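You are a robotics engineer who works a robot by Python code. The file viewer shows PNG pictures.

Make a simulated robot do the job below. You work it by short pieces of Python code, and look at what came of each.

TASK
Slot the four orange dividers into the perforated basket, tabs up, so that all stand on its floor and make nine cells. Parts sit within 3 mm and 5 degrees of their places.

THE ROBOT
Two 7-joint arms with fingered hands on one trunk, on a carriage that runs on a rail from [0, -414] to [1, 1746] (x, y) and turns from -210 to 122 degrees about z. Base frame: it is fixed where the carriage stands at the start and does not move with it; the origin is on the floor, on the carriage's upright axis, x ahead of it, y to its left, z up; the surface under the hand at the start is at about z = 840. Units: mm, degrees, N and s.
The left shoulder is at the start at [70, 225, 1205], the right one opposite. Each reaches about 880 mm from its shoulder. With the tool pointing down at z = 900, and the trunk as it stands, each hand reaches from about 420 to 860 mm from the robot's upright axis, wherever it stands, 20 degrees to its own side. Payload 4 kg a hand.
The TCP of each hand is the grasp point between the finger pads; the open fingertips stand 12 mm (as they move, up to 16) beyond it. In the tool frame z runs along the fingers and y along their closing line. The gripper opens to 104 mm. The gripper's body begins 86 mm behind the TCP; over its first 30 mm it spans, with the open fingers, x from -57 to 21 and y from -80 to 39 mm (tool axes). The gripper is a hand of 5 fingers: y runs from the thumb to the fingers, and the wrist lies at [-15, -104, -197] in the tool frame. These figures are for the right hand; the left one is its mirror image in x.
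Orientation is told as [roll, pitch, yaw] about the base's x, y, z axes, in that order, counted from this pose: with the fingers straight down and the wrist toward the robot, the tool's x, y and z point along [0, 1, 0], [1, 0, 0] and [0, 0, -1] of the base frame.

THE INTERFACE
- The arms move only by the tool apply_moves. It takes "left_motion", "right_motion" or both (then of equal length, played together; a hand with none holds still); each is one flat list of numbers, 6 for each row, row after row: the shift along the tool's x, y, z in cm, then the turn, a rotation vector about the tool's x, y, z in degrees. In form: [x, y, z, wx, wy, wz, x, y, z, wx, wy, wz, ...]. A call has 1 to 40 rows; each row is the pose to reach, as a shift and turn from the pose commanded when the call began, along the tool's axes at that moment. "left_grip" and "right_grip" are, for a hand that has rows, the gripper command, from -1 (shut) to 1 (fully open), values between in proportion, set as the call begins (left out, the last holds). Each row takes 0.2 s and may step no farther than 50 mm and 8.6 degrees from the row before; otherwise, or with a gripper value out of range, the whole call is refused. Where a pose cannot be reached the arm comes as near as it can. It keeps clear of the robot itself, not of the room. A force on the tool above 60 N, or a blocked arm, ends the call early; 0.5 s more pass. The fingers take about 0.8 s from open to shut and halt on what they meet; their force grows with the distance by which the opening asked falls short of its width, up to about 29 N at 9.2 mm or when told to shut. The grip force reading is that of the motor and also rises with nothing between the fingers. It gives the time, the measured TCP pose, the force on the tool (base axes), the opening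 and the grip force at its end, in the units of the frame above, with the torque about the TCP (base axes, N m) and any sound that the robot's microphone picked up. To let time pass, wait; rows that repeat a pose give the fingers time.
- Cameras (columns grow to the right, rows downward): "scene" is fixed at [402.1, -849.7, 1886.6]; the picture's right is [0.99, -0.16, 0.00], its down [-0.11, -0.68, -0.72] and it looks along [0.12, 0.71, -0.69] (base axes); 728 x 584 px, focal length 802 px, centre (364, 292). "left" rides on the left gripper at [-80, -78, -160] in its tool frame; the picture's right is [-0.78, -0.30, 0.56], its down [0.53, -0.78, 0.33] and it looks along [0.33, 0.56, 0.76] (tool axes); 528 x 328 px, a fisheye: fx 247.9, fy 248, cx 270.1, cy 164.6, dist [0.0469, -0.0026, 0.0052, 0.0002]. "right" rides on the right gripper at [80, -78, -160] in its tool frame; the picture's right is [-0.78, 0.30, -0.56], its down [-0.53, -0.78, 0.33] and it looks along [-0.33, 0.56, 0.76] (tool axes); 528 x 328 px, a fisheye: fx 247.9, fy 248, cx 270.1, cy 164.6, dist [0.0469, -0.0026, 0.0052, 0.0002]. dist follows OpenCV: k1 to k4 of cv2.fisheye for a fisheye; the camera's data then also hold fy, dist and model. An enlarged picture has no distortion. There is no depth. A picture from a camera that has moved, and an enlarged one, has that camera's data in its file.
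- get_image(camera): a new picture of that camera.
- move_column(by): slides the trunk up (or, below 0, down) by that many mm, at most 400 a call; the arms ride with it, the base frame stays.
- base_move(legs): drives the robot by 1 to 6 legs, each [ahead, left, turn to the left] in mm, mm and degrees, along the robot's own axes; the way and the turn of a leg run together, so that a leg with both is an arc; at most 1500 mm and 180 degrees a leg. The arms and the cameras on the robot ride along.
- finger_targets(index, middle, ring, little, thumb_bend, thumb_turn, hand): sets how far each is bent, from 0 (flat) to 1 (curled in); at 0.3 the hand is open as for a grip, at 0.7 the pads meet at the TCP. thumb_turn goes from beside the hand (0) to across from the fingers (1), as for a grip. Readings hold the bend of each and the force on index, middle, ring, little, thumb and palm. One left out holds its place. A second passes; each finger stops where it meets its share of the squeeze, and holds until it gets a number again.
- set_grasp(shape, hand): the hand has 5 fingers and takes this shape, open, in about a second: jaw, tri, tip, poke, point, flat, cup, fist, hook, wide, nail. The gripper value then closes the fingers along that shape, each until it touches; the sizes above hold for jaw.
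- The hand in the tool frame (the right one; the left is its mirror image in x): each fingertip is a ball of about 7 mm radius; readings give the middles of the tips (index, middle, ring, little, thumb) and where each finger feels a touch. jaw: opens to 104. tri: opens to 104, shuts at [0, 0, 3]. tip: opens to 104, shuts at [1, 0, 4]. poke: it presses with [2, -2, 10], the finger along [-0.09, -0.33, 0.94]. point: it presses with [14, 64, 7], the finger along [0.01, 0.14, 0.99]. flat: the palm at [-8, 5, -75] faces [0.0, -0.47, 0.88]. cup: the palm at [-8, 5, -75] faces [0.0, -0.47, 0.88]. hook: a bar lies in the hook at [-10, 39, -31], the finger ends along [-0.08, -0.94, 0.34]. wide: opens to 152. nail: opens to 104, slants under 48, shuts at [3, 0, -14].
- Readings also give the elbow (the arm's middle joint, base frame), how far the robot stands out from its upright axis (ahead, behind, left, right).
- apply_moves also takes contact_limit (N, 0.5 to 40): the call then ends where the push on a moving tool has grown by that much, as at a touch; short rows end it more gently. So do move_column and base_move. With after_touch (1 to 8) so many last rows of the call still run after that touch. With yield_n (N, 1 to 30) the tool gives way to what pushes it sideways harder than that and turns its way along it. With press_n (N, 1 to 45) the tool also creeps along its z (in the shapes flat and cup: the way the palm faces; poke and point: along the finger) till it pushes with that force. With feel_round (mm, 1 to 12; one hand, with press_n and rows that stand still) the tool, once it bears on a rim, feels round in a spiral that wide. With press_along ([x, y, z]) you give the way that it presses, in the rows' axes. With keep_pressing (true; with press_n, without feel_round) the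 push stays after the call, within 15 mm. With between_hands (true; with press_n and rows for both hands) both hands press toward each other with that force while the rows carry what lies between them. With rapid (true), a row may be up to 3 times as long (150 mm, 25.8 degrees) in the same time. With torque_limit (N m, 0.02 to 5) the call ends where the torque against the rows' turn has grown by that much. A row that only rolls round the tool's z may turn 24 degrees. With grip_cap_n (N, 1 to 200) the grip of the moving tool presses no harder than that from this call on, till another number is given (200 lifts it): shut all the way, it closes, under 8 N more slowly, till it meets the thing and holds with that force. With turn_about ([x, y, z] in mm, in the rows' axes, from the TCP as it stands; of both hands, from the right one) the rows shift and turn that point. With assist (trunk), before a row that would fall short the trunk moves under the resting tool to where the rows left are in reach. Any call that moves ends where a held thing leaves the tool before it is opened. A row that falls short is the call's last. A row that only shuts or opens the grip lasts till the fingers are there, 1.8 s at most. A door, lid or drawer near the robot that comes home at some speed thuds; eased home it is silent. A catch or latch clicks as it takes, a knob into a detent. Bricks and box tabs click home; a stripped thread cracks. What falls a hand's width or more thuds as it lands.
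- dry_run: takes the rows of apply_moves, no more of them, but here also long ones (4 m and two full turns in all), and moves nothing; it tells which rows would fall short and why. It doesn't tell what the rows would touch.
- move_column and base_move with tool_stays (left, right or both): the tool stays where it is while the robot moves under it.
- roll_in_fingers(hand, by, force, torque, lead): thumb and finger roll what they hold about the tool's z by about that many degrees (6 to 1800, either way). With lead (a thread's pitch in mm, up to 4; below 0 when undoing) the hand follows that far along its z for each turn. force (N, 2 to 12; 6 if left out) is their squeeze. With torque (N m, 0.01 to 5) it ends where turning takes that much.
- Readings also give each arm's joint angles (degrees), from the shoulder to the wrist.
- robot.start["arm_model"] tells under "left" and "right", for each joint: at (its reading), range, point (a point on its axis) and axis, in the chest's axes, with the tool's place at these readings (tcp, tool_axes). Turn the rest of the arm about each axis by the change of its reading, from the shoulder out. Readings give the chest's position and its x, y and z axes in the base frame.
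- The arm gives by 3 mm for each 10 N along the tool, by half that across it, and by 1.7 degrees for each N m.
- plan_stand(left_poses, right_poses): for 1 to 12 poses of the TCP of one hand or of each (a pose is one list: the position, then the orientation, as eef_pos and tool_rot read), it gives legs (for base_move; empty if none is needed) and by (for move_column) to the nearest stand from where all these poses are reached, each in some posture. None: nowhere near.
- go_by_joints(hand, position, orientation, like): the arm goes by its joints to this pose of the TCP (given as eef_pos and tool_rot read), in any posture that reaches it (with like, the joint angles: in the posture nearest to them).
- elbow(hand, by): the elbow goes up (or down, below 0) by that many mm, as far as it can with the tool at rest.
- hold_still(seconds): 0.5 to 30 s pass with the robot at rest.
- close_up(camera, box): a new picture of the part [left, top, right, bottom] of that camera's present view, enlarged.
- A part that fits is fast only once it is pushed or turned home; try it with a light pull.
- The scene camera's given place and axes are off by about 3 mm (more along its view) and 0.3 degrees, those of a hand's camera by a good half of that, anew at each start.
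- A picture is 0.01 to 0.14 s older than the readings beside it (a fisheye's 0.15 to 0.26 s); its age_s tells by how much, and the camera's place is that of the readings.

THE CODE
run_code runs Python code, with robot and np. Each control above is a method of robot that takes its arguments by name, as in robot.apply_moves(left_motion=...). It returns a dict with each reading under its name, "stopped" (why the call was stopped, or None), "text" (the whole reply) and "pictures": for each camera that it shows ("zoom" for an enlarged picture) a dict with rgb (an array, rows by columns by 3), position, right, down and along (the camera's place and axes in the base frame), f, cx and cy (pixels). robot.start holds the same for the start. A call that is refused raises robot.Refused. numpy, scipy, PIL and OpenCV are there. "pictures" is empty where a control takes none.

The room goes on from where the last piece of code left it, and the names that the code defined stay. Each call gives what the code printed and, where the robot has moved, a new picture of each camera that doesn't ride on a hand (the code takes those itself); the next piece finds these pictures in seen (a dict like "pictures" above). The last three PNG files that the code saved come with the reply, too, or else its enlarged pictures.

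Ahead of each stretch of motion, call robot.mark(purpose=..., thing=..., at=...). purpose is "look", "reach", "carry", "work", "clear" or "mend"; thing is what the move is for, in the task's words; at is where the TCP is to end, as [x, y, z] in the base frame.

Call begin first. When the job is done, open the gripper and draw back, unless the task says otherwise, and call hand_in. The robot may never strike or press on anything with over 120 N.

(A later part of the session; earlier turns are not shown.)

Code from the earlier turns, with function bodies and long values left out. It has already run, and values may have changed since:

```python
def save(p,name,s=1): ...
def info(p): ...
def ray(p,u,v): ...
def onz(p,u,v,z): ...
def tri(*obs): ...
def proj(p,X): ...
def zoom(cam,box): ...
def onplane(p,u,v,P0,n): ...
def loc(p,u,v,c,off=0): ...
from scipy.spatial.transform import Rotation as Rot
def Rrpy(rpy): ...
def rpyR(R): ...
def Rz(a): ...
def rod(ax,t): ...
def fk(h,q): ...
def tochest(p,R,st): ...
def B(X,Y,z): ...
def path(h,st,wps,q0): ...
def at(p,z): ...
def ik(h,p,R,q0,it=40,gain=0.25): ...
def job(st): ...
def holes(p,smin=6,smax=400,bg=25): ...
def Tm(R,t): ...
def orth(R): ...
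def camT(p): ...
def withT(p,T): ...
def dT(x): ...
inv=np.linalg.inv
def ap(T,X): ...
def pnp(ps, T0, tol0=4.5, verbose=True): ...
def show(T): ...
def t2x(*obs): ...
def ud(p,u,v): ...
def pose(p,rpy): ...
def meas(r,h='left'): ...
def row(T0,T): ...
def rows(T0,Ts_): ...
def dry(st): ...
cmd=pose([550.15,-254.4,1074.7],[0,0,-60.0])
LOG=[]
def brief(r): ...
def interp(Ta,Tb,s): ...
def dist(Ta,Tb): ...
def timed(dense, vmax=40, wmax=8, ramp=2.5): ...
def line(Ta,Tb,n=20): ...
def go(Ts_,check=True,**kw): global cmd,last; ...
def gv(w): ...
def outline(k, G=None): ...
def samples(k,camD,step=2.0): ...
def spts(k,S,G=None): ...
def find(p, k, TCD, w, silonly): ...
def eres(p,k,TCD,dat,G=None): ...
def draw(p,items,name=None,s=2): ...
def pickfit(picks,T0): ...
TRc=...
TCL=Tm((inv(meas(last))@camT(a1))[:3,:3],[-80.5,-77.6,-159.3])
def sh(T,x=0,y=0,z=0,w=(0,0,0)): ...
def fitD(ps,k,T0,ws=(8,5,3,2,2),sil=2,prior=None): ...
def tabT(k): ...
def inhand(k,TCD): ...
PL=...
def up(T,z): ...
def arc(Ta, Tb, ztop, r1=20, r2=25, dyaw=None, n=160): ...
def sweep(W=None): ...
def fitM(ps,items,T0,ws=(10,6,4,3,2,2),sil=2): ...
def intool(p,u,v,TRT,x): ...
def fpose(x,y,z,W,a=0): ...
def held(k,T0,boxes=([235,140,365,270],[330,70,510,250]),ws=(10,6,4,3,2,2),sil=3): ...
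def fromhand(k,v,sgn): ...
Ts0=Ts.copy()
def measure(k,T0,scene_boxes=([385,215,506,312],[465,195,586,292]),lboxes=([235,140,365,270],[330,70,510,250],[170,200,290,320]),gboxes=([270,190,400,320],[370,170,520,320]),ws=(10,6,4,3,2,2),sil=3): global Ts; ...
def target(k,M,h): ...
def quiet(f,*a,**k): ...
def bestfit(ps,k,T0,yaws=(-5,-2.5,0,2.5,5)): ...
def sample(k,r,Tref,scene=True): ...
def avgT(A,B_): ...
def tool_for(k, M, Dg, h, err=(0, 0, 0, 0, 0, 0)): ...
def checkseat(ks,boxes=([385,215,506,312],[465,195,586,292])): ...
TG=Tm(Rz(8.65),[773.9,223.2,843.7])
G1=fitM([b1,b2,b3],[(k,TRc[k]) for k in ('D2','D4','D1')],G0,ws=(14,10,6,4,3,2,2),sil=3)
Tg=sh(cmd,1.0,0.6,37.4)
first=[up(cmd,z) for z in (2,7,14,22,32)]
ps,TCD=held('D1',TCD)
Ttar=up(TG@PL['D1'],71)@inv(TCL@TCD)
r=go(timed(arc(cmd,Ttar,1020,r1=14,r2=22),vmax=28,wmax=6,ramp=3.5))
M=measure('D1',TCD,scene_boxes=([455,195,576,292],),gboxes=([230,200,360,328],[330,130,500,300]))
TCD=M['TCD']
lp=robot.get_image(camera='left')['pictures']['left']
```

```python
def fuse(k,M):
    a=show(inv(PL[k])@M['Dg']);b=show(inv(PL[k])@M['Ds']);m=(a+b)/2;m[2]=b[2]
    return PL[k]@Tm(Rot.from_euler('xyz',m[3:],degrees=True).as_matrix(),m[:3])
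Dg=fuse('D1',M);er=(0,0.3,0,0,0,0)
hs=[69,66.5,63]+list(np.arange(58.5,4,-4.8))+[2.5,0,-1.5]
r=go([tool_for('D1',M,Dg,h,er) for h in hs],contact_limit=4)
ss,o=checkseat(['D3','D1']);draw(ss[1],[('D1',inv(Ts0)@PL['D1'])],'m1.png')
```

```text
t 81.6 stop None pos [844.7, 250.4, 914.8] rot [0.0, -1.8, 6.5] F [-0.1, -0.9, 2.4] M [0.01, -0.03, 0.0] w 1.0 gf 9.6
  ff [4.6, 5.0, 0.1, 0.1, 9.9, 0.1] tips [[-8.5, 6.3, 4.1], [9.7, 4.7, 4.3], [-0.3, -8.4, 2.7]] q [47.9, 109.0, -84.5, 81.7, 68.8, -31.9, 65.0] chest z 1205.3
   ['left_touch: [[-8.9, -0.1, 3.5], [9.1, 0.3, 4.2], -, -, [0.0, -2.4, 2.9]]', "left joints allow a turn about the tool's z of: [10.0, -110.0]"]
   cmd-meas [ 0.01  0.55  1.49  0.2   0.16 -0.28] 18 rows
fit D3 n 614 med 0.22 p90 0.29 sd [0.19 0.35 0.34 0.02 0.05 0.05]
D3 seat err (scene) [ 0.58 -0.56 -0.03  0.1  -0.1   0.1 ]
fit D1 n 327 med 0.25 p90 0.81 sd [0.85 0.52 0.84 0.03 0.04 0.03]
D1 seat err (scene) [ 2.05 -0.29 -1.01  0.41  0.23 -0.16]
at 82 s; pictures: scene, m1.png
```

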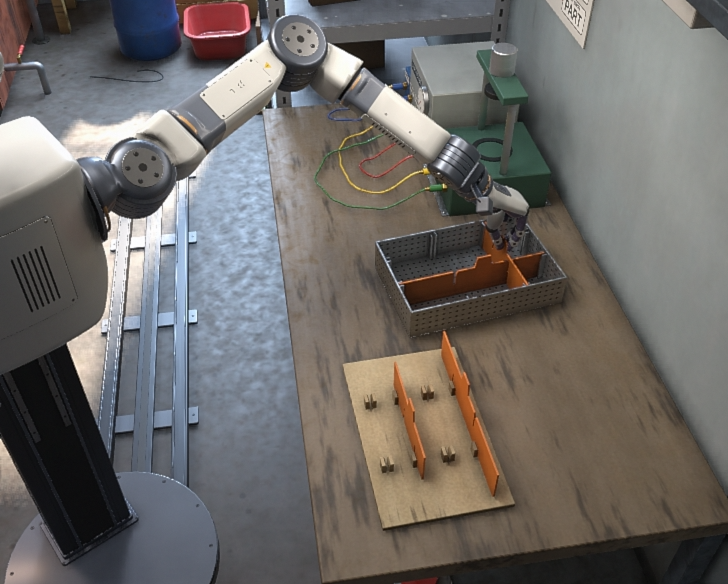

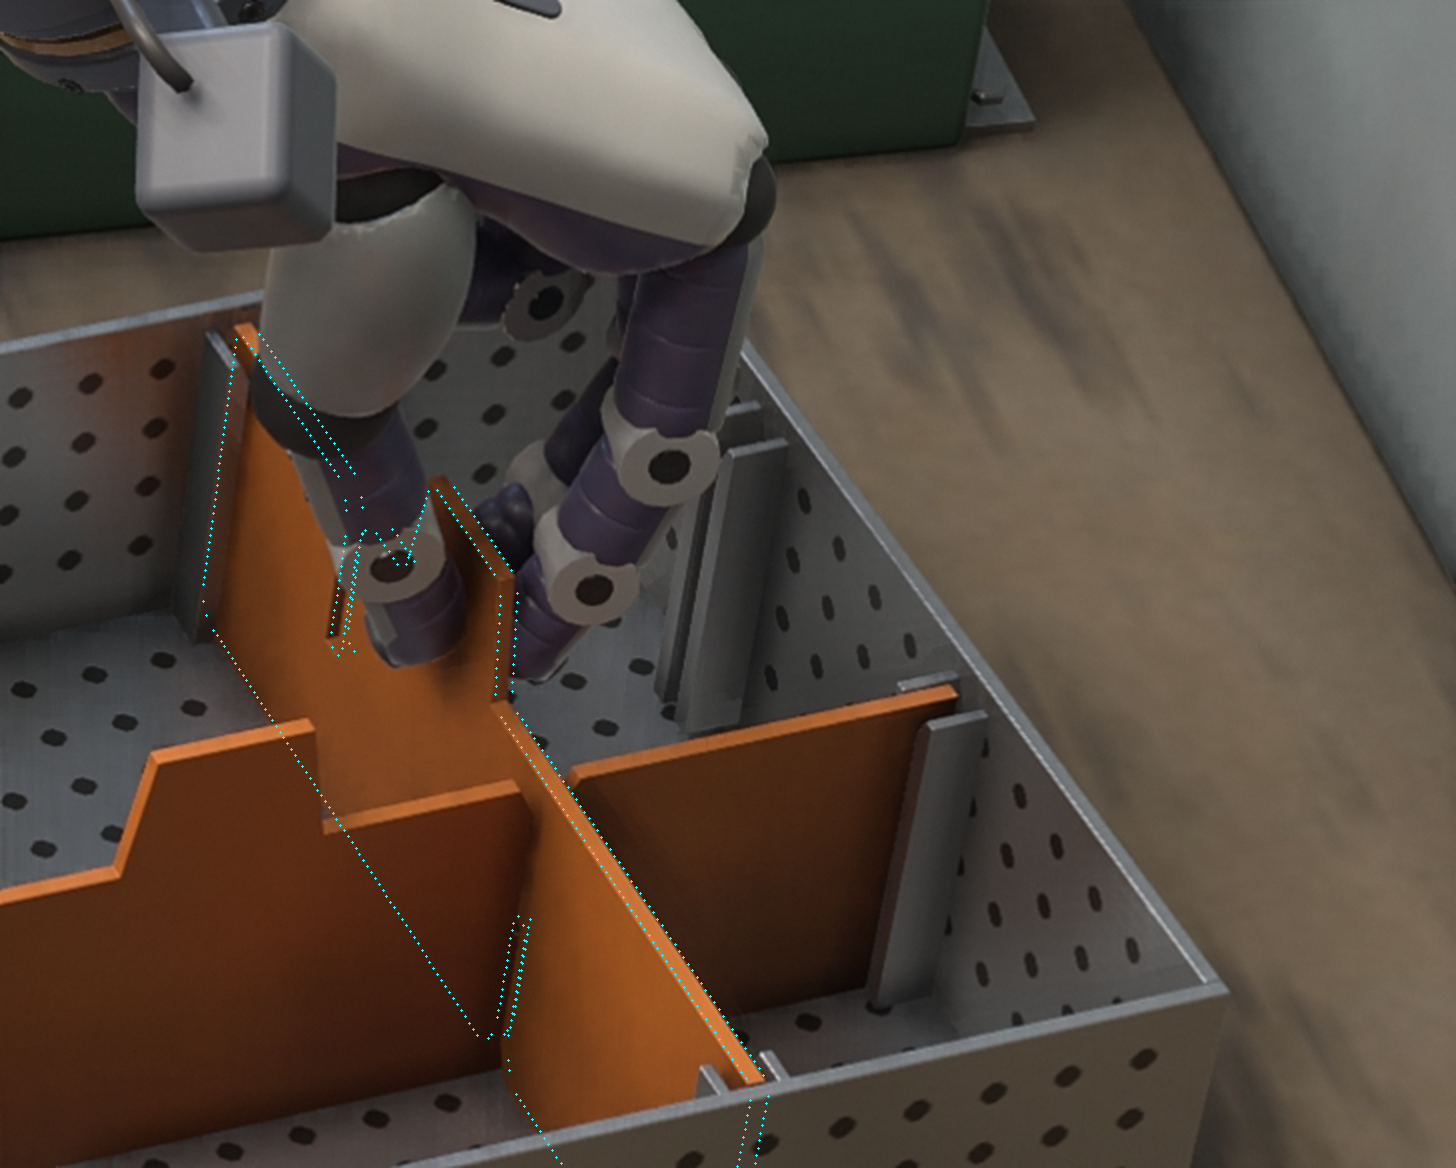

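```python
def release(name,w=26,h=34):
    Tu=up(cmd,h)
    robot.mark(purpose='clear',thing=name,at=[float(v) for v in Tu[:3,3]])
    r=go([up(cmd,0.5),up(cmd,1),up(cmd,5),up(cmd,18),Tu],left_grip=gv(w))
    assert r['left_grip_width']>18 and max(r['left_finger forces'])<0.5 and r['left_shape']=='tri'
release('short divider with one slit up and one down')
W=Tm(Rz(92.6),[643.0,-96.0,907.5])
Th=Tm(Rrpy([0,0,2.6]),ap(W,[20,-48,50]))
robot.mark(purpose='reach',thing='long divider with one slit up and one down',at=[float(v) for v in ap(W,[20,-48,13])])
r=go(timed(arc(cmd,Th,980,r1=25,r2=20),vmax=40,wmax=8,ramp=3))
b1=zoom('left',[235,140,365,270]);b2=zoom('left',[330,70,510,250]);b3=zoom('left',[260,170,440,328])
G0=inv(TCL)@inv(cmd)@W
G1=fitM([b1,b2,b3],[(k,TRc[k]) for k in ('D2','D4')],G0,ws=(14,10,6,4,3,2,2),sil=3)
print('rack via cmd',show(cmd@TCL@G1),'via cam',show(camT(b1)@G1));print(inhand('D4',G1@TRc['D4']))
draw(b1,[(k,G1@TRc[k]) for k in ('D2','D4')],'a1.png')
ss,o=checkseat(['D3','D1'])
```

```text
t 83.9 stop None pos [844.7, 251.4, 947.4] rot [0.0, -1.7, 6.6] F [0.1, 0.5, -0.5] M [-0.02, -0.02, -0.02] w 26.2 gf 0.1
  ff [0.0, 0.0, 0.0, 0.0, 0.0, 0.0] tips [[-8.6, 20.2, 4.0], [7.7, 20.6, 4.1], [-0.1, -21.5, 2.1]] q [49.6, 111.7, -80.9, 83.2, 72.1, -36.3, 59.8] chest z 1204.1
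   ["left joints allow a turn about the tool's z of: [10.0, -110.0]"]
   cmd-meas [-0.98  0.48  0.09  0.1   0.15 -0.18] 5 rows
t 86.9 stop None pos [690.5, -72.6, 957.2] rot [0.0, -0.2, 2.8] F [0.0, 0.2, 0.7] M [-0.01, 0.02, 0.01] w 26.2 gf 0.1
  ff [0.1, 0.1, 0.0, 0.0, 0.0, 0.1] tips [[-8.6, 20.2, 4.0], [7.7, 20.6, 4.1], [-0.1, -21.5, 2.1]] q [49.5, 80.2, -53.8, 109.3, 45.4, -88.8, 90.9] chest z 1204.1
   ["left joints allow a turn about the tool's z of: [230.0, -100.0]"]
   cmd-meas [-1.22 -0.52 -0.3   0.2  -0.    0.2 ] 13 rows
fitM n 1137 med 0.23 p90 0.76
rack via cmd [640.92 -94.11 905.08   0.38  -0.18  92.37] via cam [642.94 -93.58 905.33   0.17  -0.21  92.45]
[ 1.81 -1.86 52.67  0.32  0.17  0.24]
fit D3 n 489 med 0.24 p90 0.26 sd [0.2  0.37 0.37 0.02 0.04 0.04]
D3 seat err (scene) [ 0.56 -0.6  -0.07  0.11 -0.03  0.04]
fit D1 n 490 med 0.25 p90 0.75 sd [0.69 0.4  0.66 0.02 0.03 0.02]
D1 seat err (scene) [ 1.89  0.28 -0.8  -0.04  0.36 -0.24]
at 87 s; pictures: scene, a1.png
```

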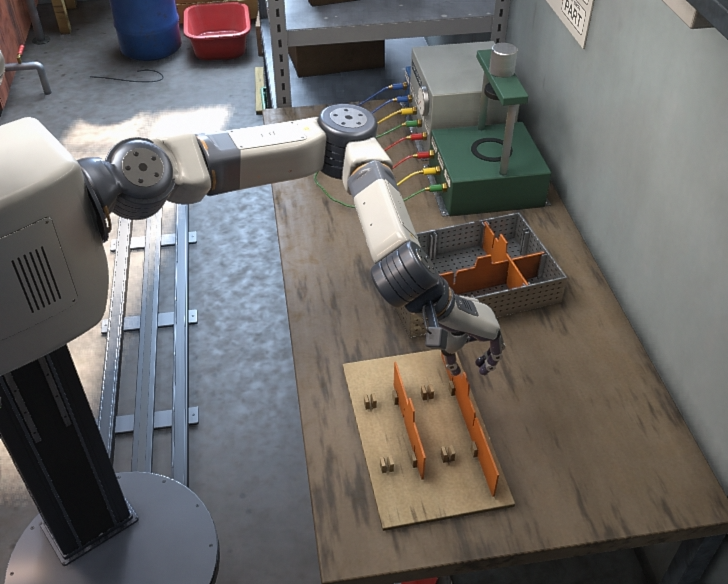

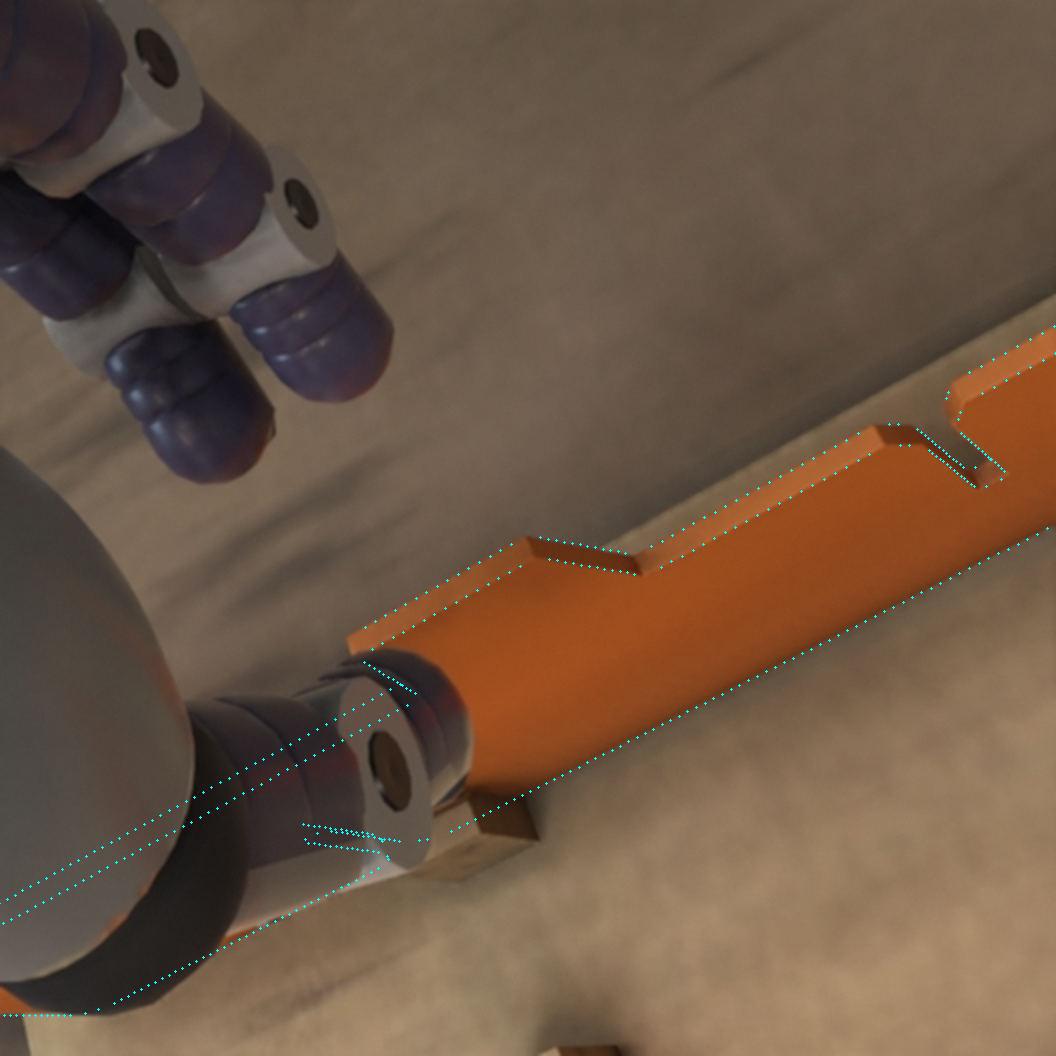

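```python
print(cmd[:3,3],rpyR(cmd[:3,:3]),last['time_s'])
dv=np.r_[0.3,-0.7,38.3,0,0,0]
Tg=cmd@dT(dv)
r=go(timed(line(cmd,Tg),vmax=14,ramp=1.5))
r=go([cmd.copy()],left_grip=-1,grip_cap_n=10)
TCD=inv(TCL)@inv(dT(dv))@TCL@G1@TRc['D4']
ps,TCD=held('D4',TCD)
draw(ps[0],[('D4',TCD)],'a1.png');print(r['left_bend'])
```

```text
[690.04 -73.84 957.5 ] [0.  0.  2.6] 86.9
t 88.3 stop None pos [688.3, -71.0, 919.3] rot [0.0, -0.2, 2.8] F [-0.4, -0.3, 0.1] M [-0.01, -0.02, 0.0] w 26.2 gf 0.1
  ff [0.0, 0.0, 0.1, 0.0, 0.0, 0.0] tips [[-8.6, 20.2, 4.0], [7.7, 20.6, 4.1], [-0.1, -21.5, 2.1]] q [47.0, 79.4, -58.0, 108.2, 42.4, -84.1, 94.7] chest z 1208.1
   ["left joints allow a turn about the tool's z of: [230.0, -100.0]"]
   cmd-meas [-2.62  0.9   0.1   0.2  -0.    0.2 ] 5 rows
t 89.8 stop None pos [688.6, -70.9, 919.2] rot [0.0, -0.2, 2.8] F [0.5, 0.4, -0.5] M [0.01, -0.01, 0.0] w 1.5 gf 9.7
  ff [3.4, 4.7, 0.0, 0.0, 7.9, 0.1] tips [[-8.3, 6.3, 3.4], [9.1, 5.8, 3.8], [-0.3, -8.4, 2.1]] q [47.0, 79.5, -58.0, 108.2, 42.4, -84.1, 94.7] chest z 1208.1
   ['left_touch: [[-7.9, 1.3, 3.1], [8.8, 0.5, 4.5], -, -, [-0.3, -1.4, 2.4]]', "left joints allow a turn about the tool's z of: [230.0, -100.0]"]
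   cmd-meas [-2.71  0.6   0.    0.2  -0.    0.2 ] 1 rows
fit D4 n 480 med 0.24 p90 0.5 sd [0.02 0.02 0.06 0.01 0.02 0.01]
in hand [ 0.13 -1.44 11.36 -0.9   0.14  0.01]
[0.7, 0.7, 0.97, 0.98, 0.69, 1.0]
at 90 s; pictures: scene, a1.png
```

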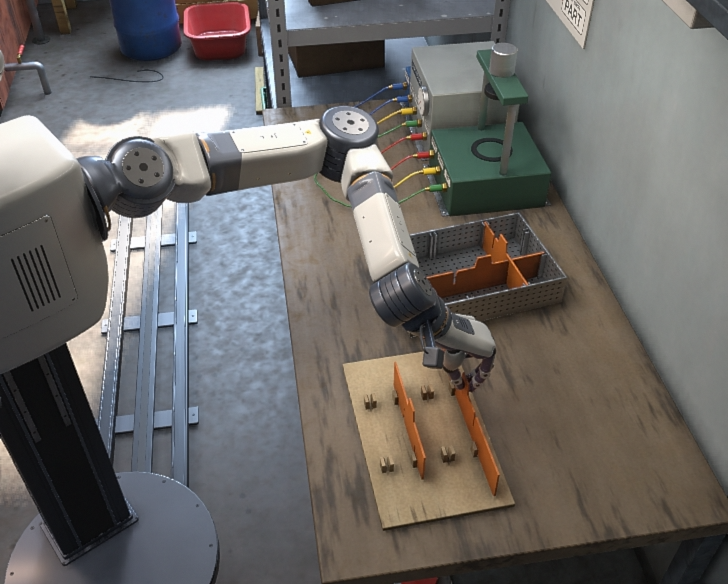

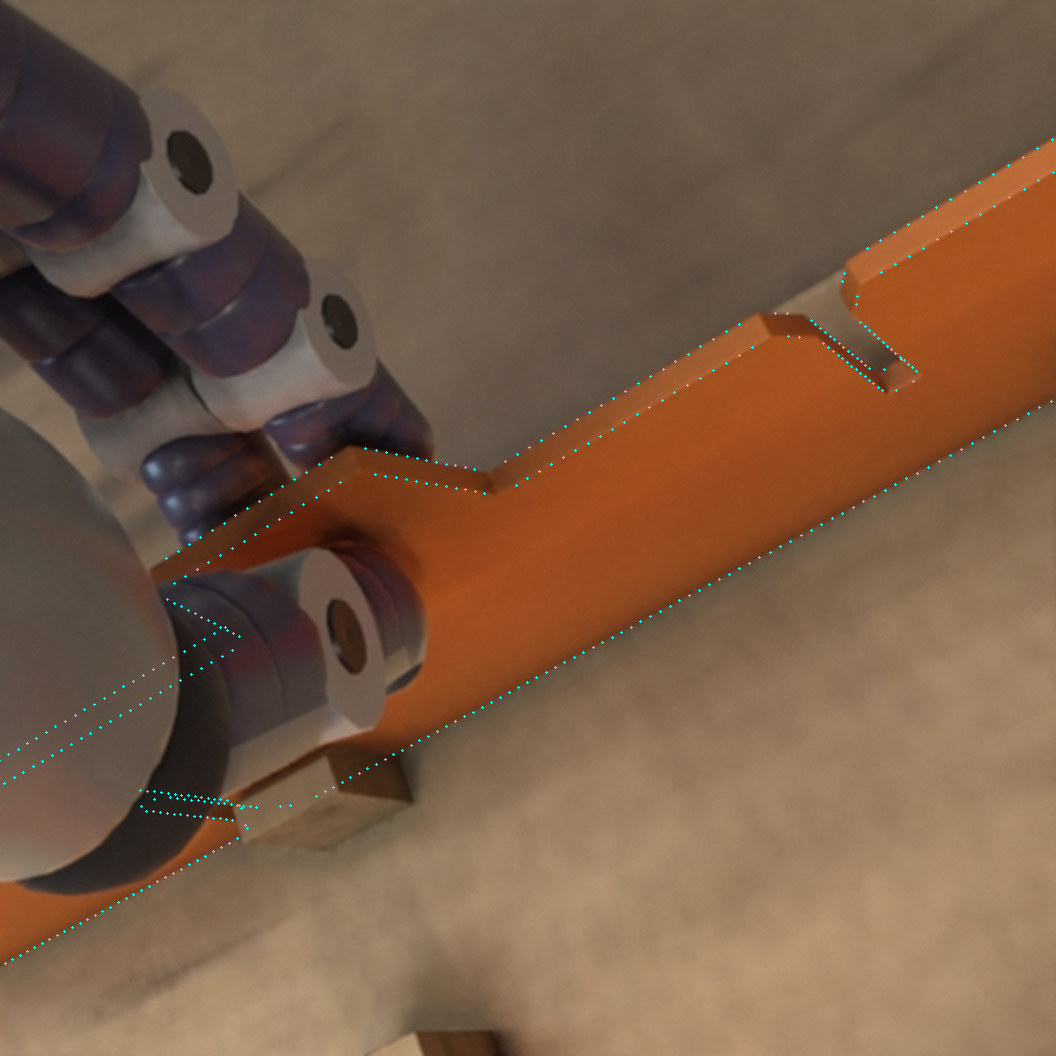

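```python
robot.mark(purpose='carry',thing='long divider with one slit up and one down',at=[786,276,915])
r=robot.finger_targets(ring=1.0,little=1.0,hand='left');brief(r)
assert r['left_finger forces'][4]>6
r=go([up(cmd,z) for z in (2,7,14,22,32)])
ps,TCD=held('D4',TCD);ih=inhand('D4',TCD)
assert r['left_finger forces'][4]>6 and np.abs(ih[3:]).max()<7 and abs(ih[2]-11.4)<2
Ttar=up(TG@PL['D4'],72)@inv(TCL@TCD);print(Ttar[:3,3],rpyR(Ttar[:3,:3]))
r=go(timed(arc(cmd,Ttar,1020,r1=14,r2=22),vmax=26,wmax=5.5,ramp=4))
M=measure('D4',TCD,scene_boxes=([375,195,496,292],[455,175,576,272]),gboxes=([270,190,400,320],[370,140,520,300]));TCD=M['TCD']
lp=robot.get_image(camera='left')['pictures']['left'];save(lp,'l.png',2);draw(M['ss'][1],[('D4',M['Tsd'])],'m1.png');draw(M['ss'][0],[('D4',M['Tsd'])],'m2.png')
```

```text
t 90.8 stop None pos [688.4, -71.0, 919.3] rot [0.0, -0.2, 2.8] F [1.0, 0.1, -1.1] M [-0.04, 0.01, -0.03] w 0.9 gf 8.2
  ff [3.4, 4.8, 0.0, 0.0, 8.1, 0.0] tips [[-8.3, 6.3, 3.4], [8.1, 6.0, 4.0], [-0.3, -8.4, 2.1]] q [47.0, 79.4, -58.0, 108.2, 42.4, -84.1, 94.7] chest z 1208.1
   ['left_touch: [[-8.1, 0.6, 2.8], [8.7, 1.2, 3.7], -, -, [0.0, -1.7, 2.0]]']
t 92.3 stop None pos [690.9, -73.3, 951.5] rot [0.0, -0.2, 2.8] F [0.2, 0.4, 0.0] M [0.04, -0.02, 0.0] w 0.9 gf 8.0
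  ff [4.1, 4.1, 0.0, 0.0, 8.2, 0.0] tips [[-9.0, 6.0, 4.1], [9.1, 5.3, 3.9], [0.2, -6.4, 2.5]] q [49.6, 80.1, -55.5, 109.3, 44.9, -87.8, 91.9] chest z 1208.1
   ['left_touch: [[-7.8, 1.1, 2.5], [7.8, 1.0, 2.3], -, -, [-0.7, -2.3, 2.6]]', "left joints allow a turn about the tool's z of: [230.0, -100.0]"]
   cmd-meas [-0.2  -1.58  0.29  0.2  -0.    0.2 ] 5 rows
fit D4 n 517 med 0.23 p90 0.57 sd [0.01 0.02 0.04 0.01 0.02 0.01]
in hand [ 0.31 -1.26 10.56  4.06  1.51 -2.57]
[785.69 275.57 986.32] [ -1.42  -4.09 -83.87]
t 97.6 stop None pos [785.9, 276.6, 986.7] rot [-1.3, -4.2, -84.1] F [0.3, -0.1, -1.2] M [0.01, -0.03, 0.0] w 0.5 gf 7.8
  ff [4.1, 4.0, 0.0, 0.0, 8.2, 0.0] tips [[-9.0, 6.0, 4.1], [9.1, 5.3, 3.9], [0.2, -6.4, 2.5]] q [86.8, 107.7, -95.6, 48.9, 137.9, -82.2, -87.9] chest z 1202.3
   ['left_touch: [[-7.6, 1.0, 2.7], [7.9, 0.8, 2.4], -, -, [0.0, -1.8, 3.0]]', "left joints allow a turn about the tool's z of: [30.0, -240.0]"]
   cmd-meas [-0.31  0.97  0.46  0.11 -0.11 -0.24] 23 rows
fit D4 n 659 med 0.25 p90 0.51 sd [0.01 0.02 0.03 0.01 0.01 0.01]
in hand [ 0.46 -1.37 10.79  5.29  2.22 -2.81]
pnp n 74 rms 0.24
basket via cmd [774.76 222.51 843.93  -0.13   0.04   8.31] via cam [774.23 222.89 844.4   -0.12   0.     7.93]
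pnp n 149 rms 0.26
basket by scene [772.86 220.76 843.09  -0.13   0.05   8.31]
fit D4 n 672 med 0.2 p90 0.3 sd [0.07 0.17 0.15 0.02 0.02 0.02]
hand  err [-0.98  0.52 71.38  1.35 -0.77  0.58] ends [-0.21  3.4  73.34] [-0.17  0.47 69.46]
scene err [-0.99  1.31 71.52  1.04 -0.72  0.17] ends [-0.25  2.82 73.34] [-0.23  1.97 69.73]
at 98 s; pictures: scene, l.png, m1.png, m2.png
```

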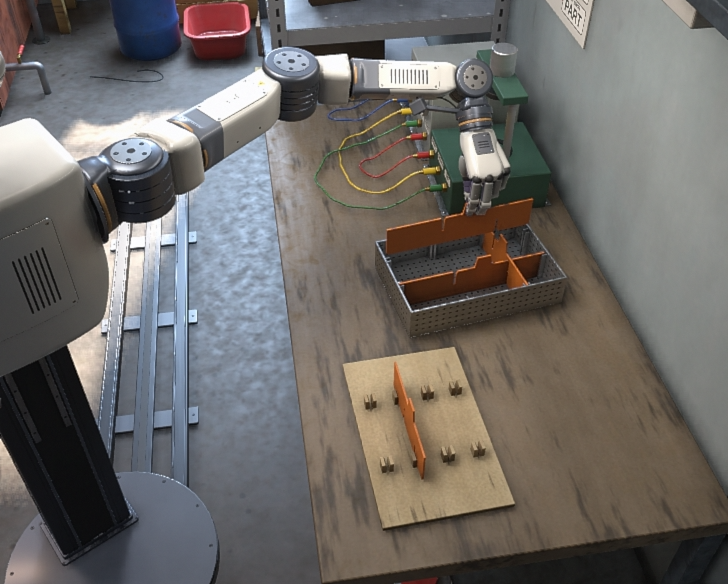

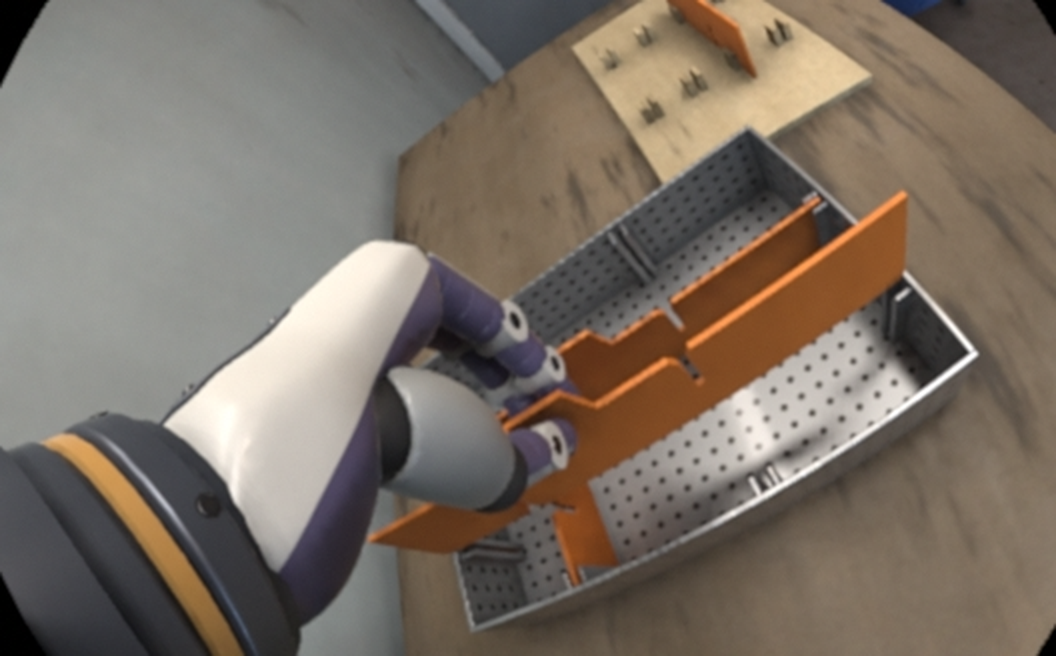

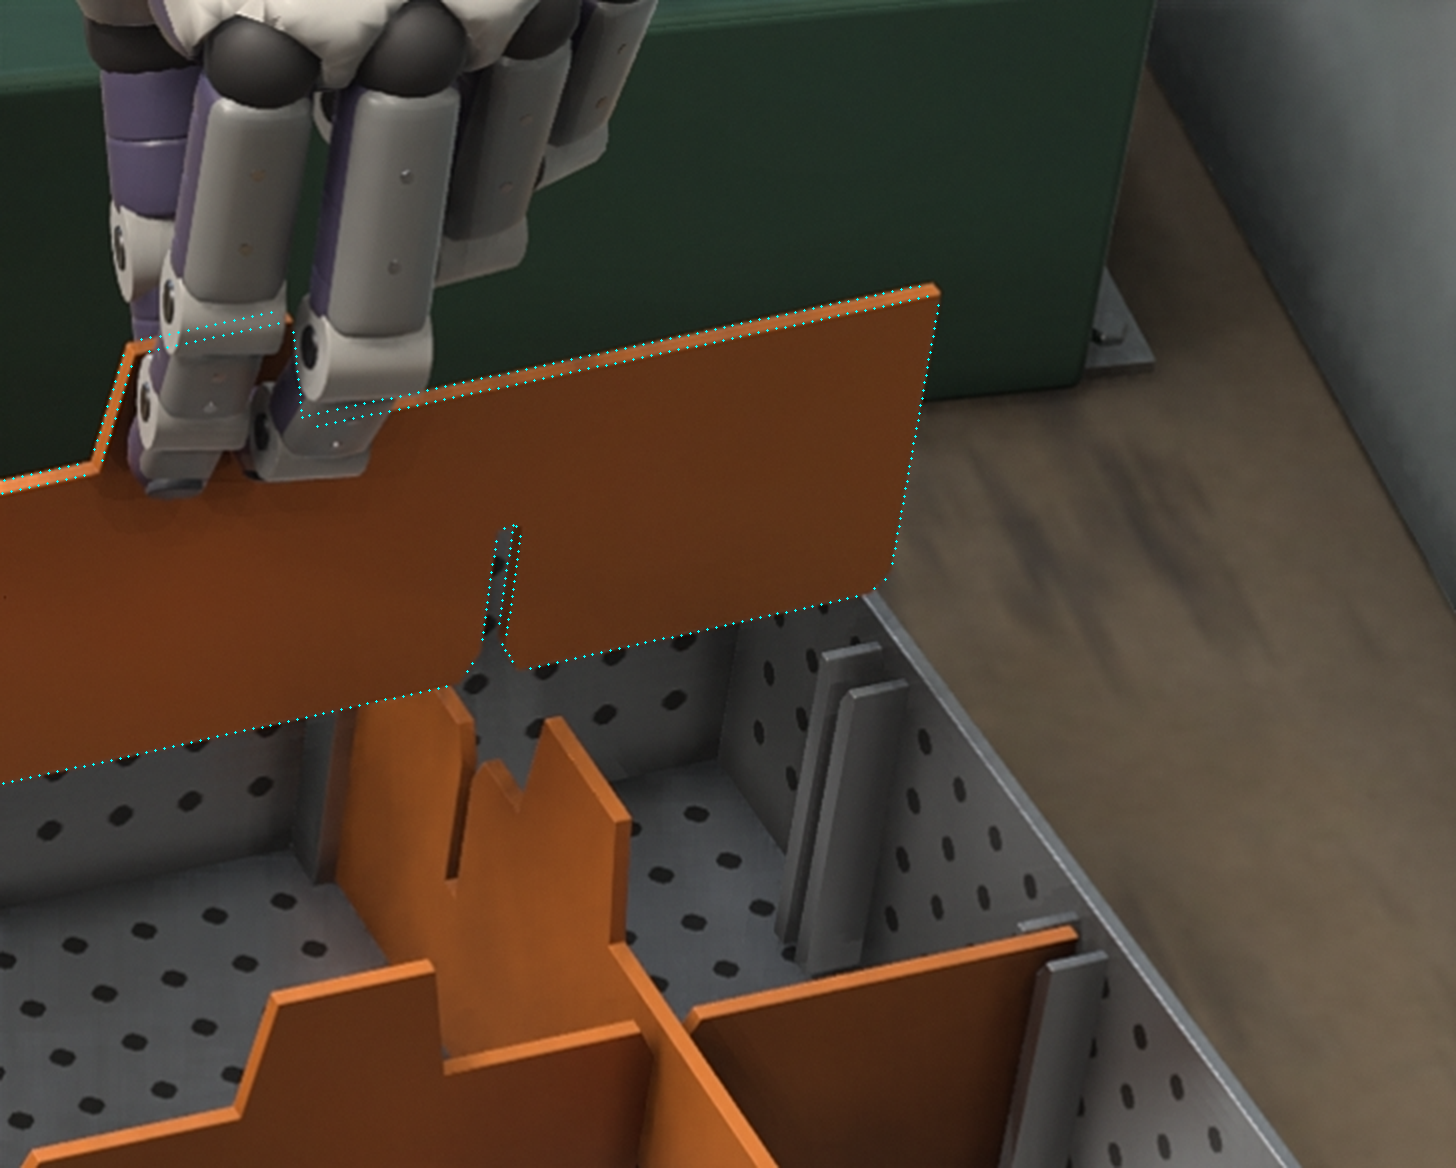

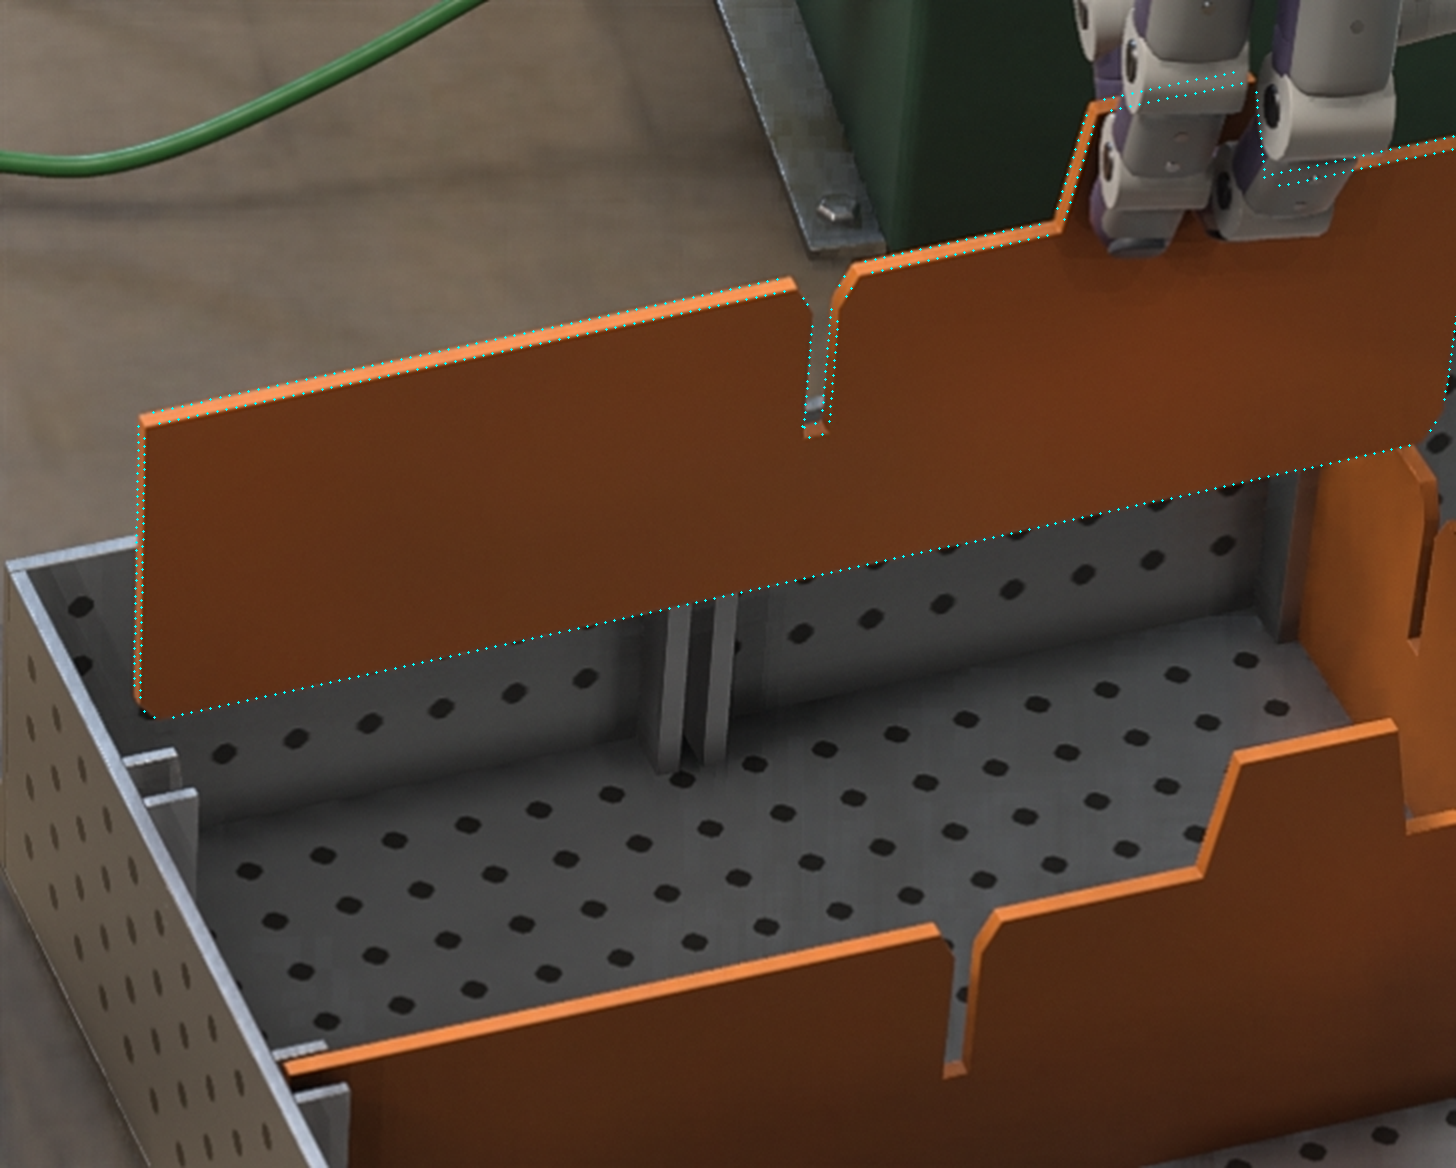

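```python
Dg=PL['D4']@Tm(Rot.from_euler('xyz',[1.15,-0.75,0.17],degrees=True).as_matrix(),[-1.0,1.1,71.4]);er=(0,0.3,0,0,0,0)
M['TGc']=TG
hs=[69.5,67,63.3]+list(np.arange(58.8,4,-4.8))+[2.5,0,-1.2]
r=go([tool_for('D4',M,Dg,h,er) for h in hs],contact_limit=4)
ss,o=checkseat(['D3','D1','D4'],boxes=([375,205,496,302],[460,195,581,292]));draw(ss[1],[('D4',inv(Ts0)@PL['D4'])],'m1.png');draw(ss[0],[('D4',inv(Ts0)@PL['D4'])],'m2.png')
```

```text
t 102.0 stop stopped in row 18 (left hand): the force on the tool changed by as much as was asked; the commanded pose now lies on the row's line, as far along as the tool got pos [787.3, 276.0, 915.4] rot [-2.3, -5.4, -84.1] F [0.3, 0.1, 0.5] M [0.01, 0.01, -0.04] w 0.4 gf 8.3
  ff [4.1, 4.4, 0.0, 0.1, 8.6, 0.0] tips [[-9.0, 6.0, 4.1], [9.1, 5.3, 3.9], [0.2, -6.4, 2.5]] q [98.2, 104.0, -118.3, 42.6, 147.4, -78.6, -96.6] chest z 1196.7
   ['left_touch: [[-8.2, 1.4, 3.2], [8.1, 1.4, 2.4], -, -, [-0.9, -2.4, 2.5]]', "left joints allow a turn about the tool's z of: [10.0, -80.0]", "stopped in row 18 (left hand): the force on the tool changed by as much as was asked; the commanded pose now lies on the row's line, as far along as the tool got"]
   cmd-meas [-0. -0.  0.  0.  0.  0.] 18 rows
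fit D3 n 577 med 0.23 p90 0.29 sd [0.18 0.35 0.35 0.02 0.04 0.04]
D3 seat err (scene) [ 0.65 -0.37  0.09  0.07 -0.04  0.06]
fit D1 n 299 med 0.25 p90 0.97 sd [0.78 0.47 0.77 0.03 0.07 0.04]
D1 seat err (scene) [ 0.19  0.19 -0.39  0.03 -0.12 -0.16]
fit D4 n 477 med 0.24 p90 0.26 sd [0.22 0.44 0.42 0.03 0.03 0.03]
D4 seat err (scene) [-0.07 -0.68  0.13  0.72  0.04  0.06]
at 102 s; pictures: scene, m1.png, m2.png
```

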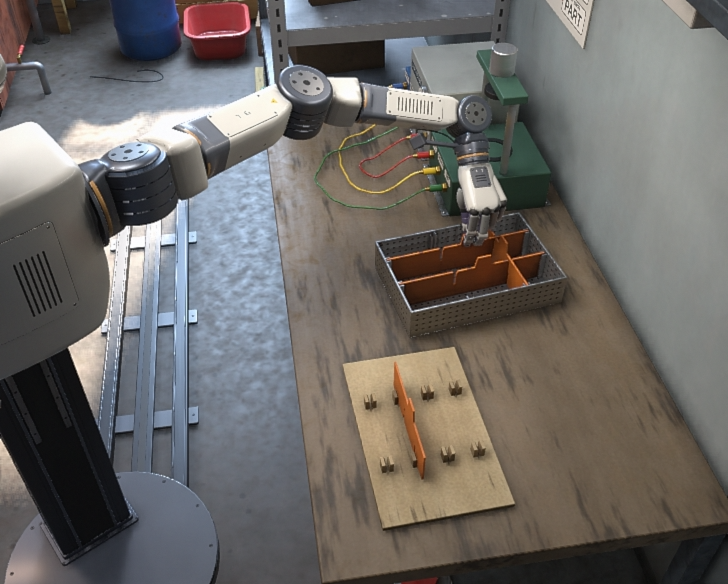

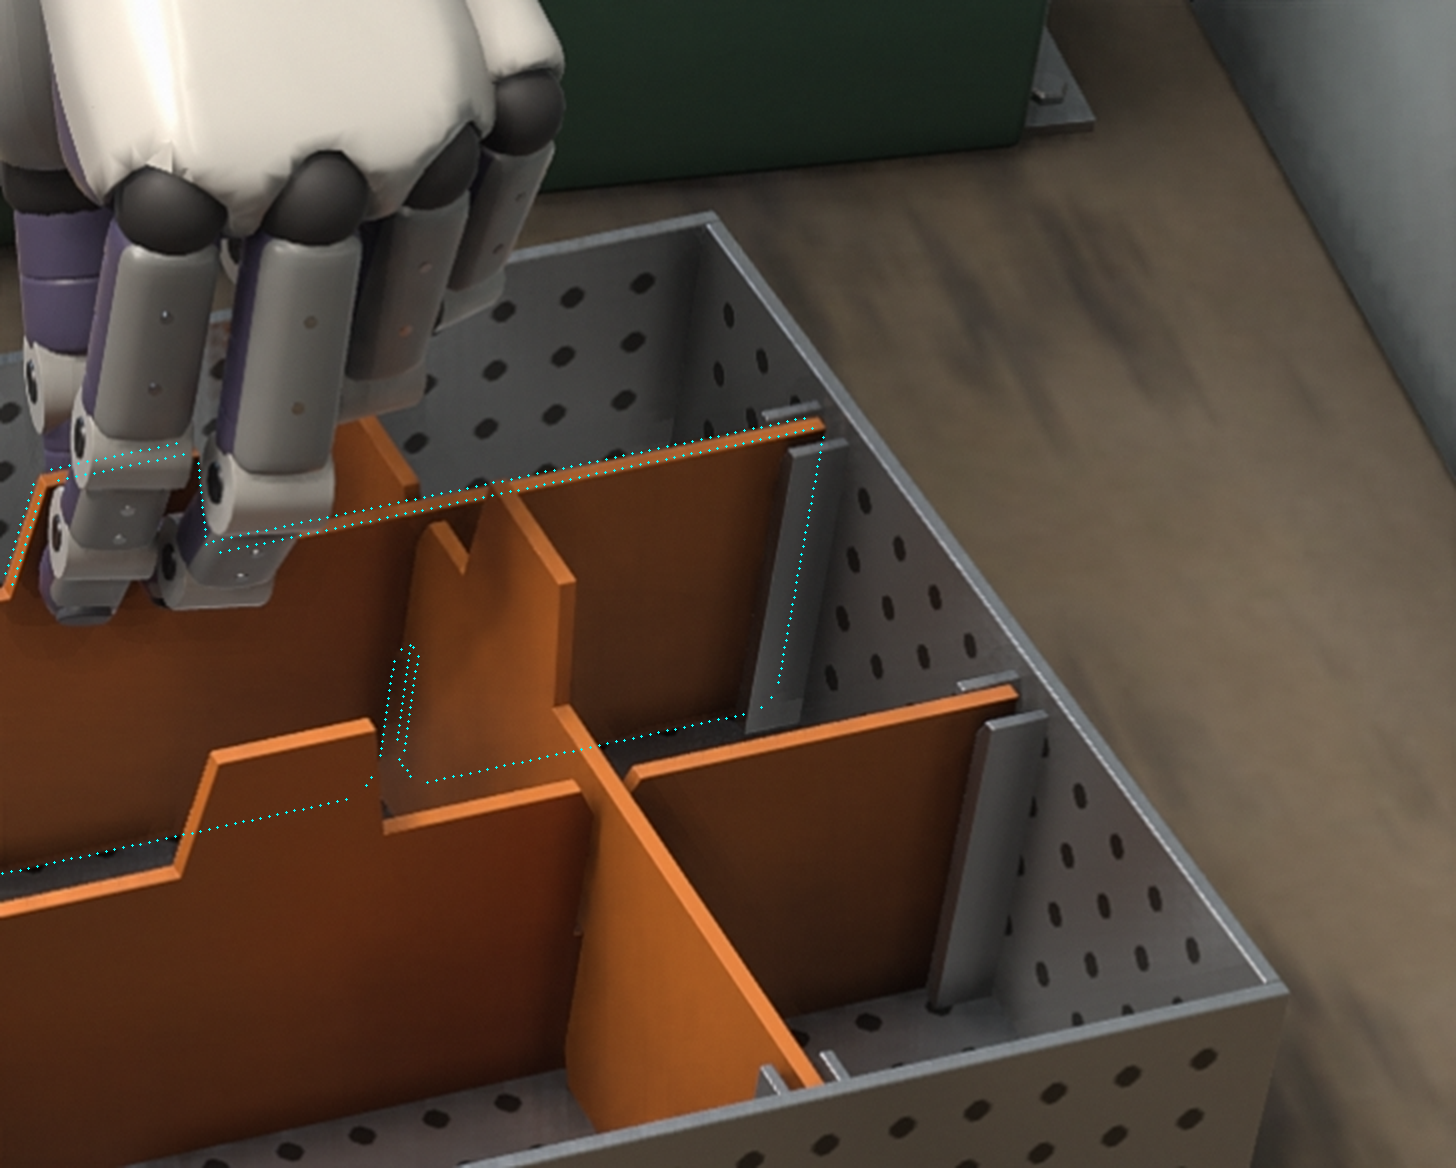

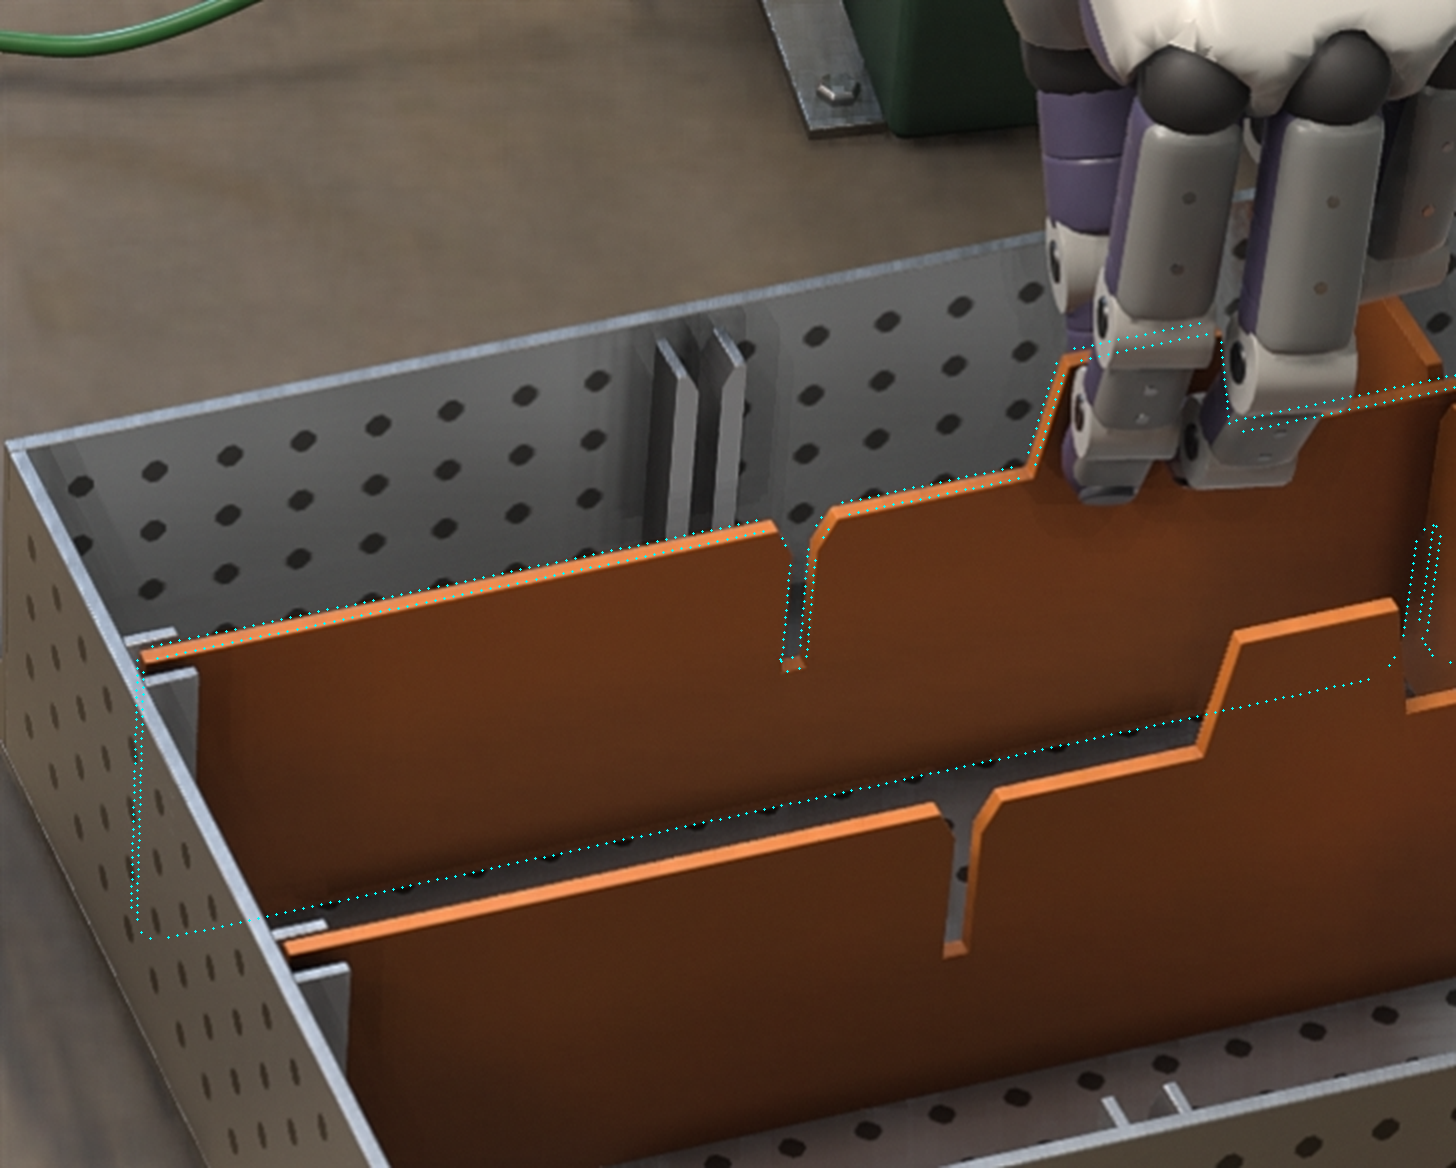

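```python
mm=cmd.copy();cmd=LOG[-2][0].copy();pl=tool_for('D4',M,Dg,-0.3,er);print(show(inv(mm)@pl));cmd=interp(pl,mm,0.25)
release('long divider with one slit up and one down')
W=Tm(Rz(92.6),[643.0,-97.0,907.5])
Th=Tm(Rrpy([0,0,-177.4]),ap(W,[-13,48,50]))
robot.mark(purpose='reach',thing='short divider with both slits down',at=[float(v) for v in ap(W,[-13,48,13])])
r=go(timed(arc(cmd,Th,980,r1=25,r2=20),vmax=40,wmax=8,ramp=3))
b1=zoom('left',[235,140,365,270]);b2=zoom('left',[330,100,480,250])
G0=inv(TCL)@inv(cmd)@W
T2=fitD([b1,b2],'D2',G0@TRc['D2'],ws=(18,14,10,6,4,3,2,2),sil=4)
print('rack via cmd',show(cmd@TCL@T2@inv(TRc['D2'])));print(inhand('D2',T2))
draw(b1,[('D2',T2)],'a1.png')
ss,o=checkseat(['D3','D1','D4'],boxes=([375,205,496,302],[460,195,581,292]))
```

```text
[-0.43  0.75  1.11  0.12  0.19 -0.12]
t 104.4 stop None pos [786.3, 276.2, 947.8] rot [-2.3, -5.4, -84.1] F [-1.2, -0.4, 0.0] M [-0.01, 0.0, 0.0] w 26.0 gf 0.1
  ff [0.0, 0.1, 0.0, 0.1, 0.0, 0.0] tips [[-8.2, 19.9, 3.5], [8.7, 19.9, 4.2], [0.1, -21.3, 3.2]] q [94.6, 105.6, -107.3, 44.7, 141.3, -81.5, -92.1] chest z 1196.7
   ["left joints allow a turn about the tool's z of: [20.0, -70.0]"]
   cmd-meas [ 0.59  1.01 -0.77  0.09  0.14 -0.09] 5 rows
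t 108.1 stop None pos [594.4, -111.5, 954.9] rot [0.1, -0.2, -177.2] F [0.6, -0.1, 0.3] M [-0.02, 0.02, 0.02] w 26.0 gf 0.0
  ff [0.0, 0.0, 0.0, 0.0, 0.0, 0.0] tips [[-8.2, 19.9, 3.5], [8.7, 19.9, 4.2], [0.1, -21.3, 3.2]] q [87.9, 67.4, -96.2, 76.6, 126.3, -94.1, -109.3] chest z 1204.4
   ["left joints allow a turn about the tool's z of: [80.0, -250.0]"]
   cmd-meas [ 0.73 -1.2  -2.6   0.2  -0.1   0.2 ] 16 rows
fit D2 n 360 med 0.02 p90 0.26 sd [0.02 0.02 0.06 0.01 0.03 0.02]
rack via cmd [643.55 -97.49 909.31  -0.21  -0.13  92.48]
[ 0.42 -0.48 48.4   0.28 -0.15  0.12]
fit D3 n 251 med 0.12 p90 0.31 sd [0.6  1.16 1.17 0.07 0.12 0.12]
D3 seat err (scene) [ 3.63  5.9   6.34 -0.27 -0.81  0.84]
fit D1 n 284 med 0.25 p90 1.25 sd [1.94 1.12 1.86 0.08 0.08 0.05]
D1 seat err (scene) [-1.21  1.08  1.04 -0.04  0.02 -0.27]
fit D4 n 274 med 0.01 p90 0.26 sd [0.99 2.09 1.98 0.13 0.17 0.18]
D4 seat err (scene) [ -5.07 -12.32  11.76   0.64   0.91   0.99]
at 108 s; pictures: scene, a1.png
```

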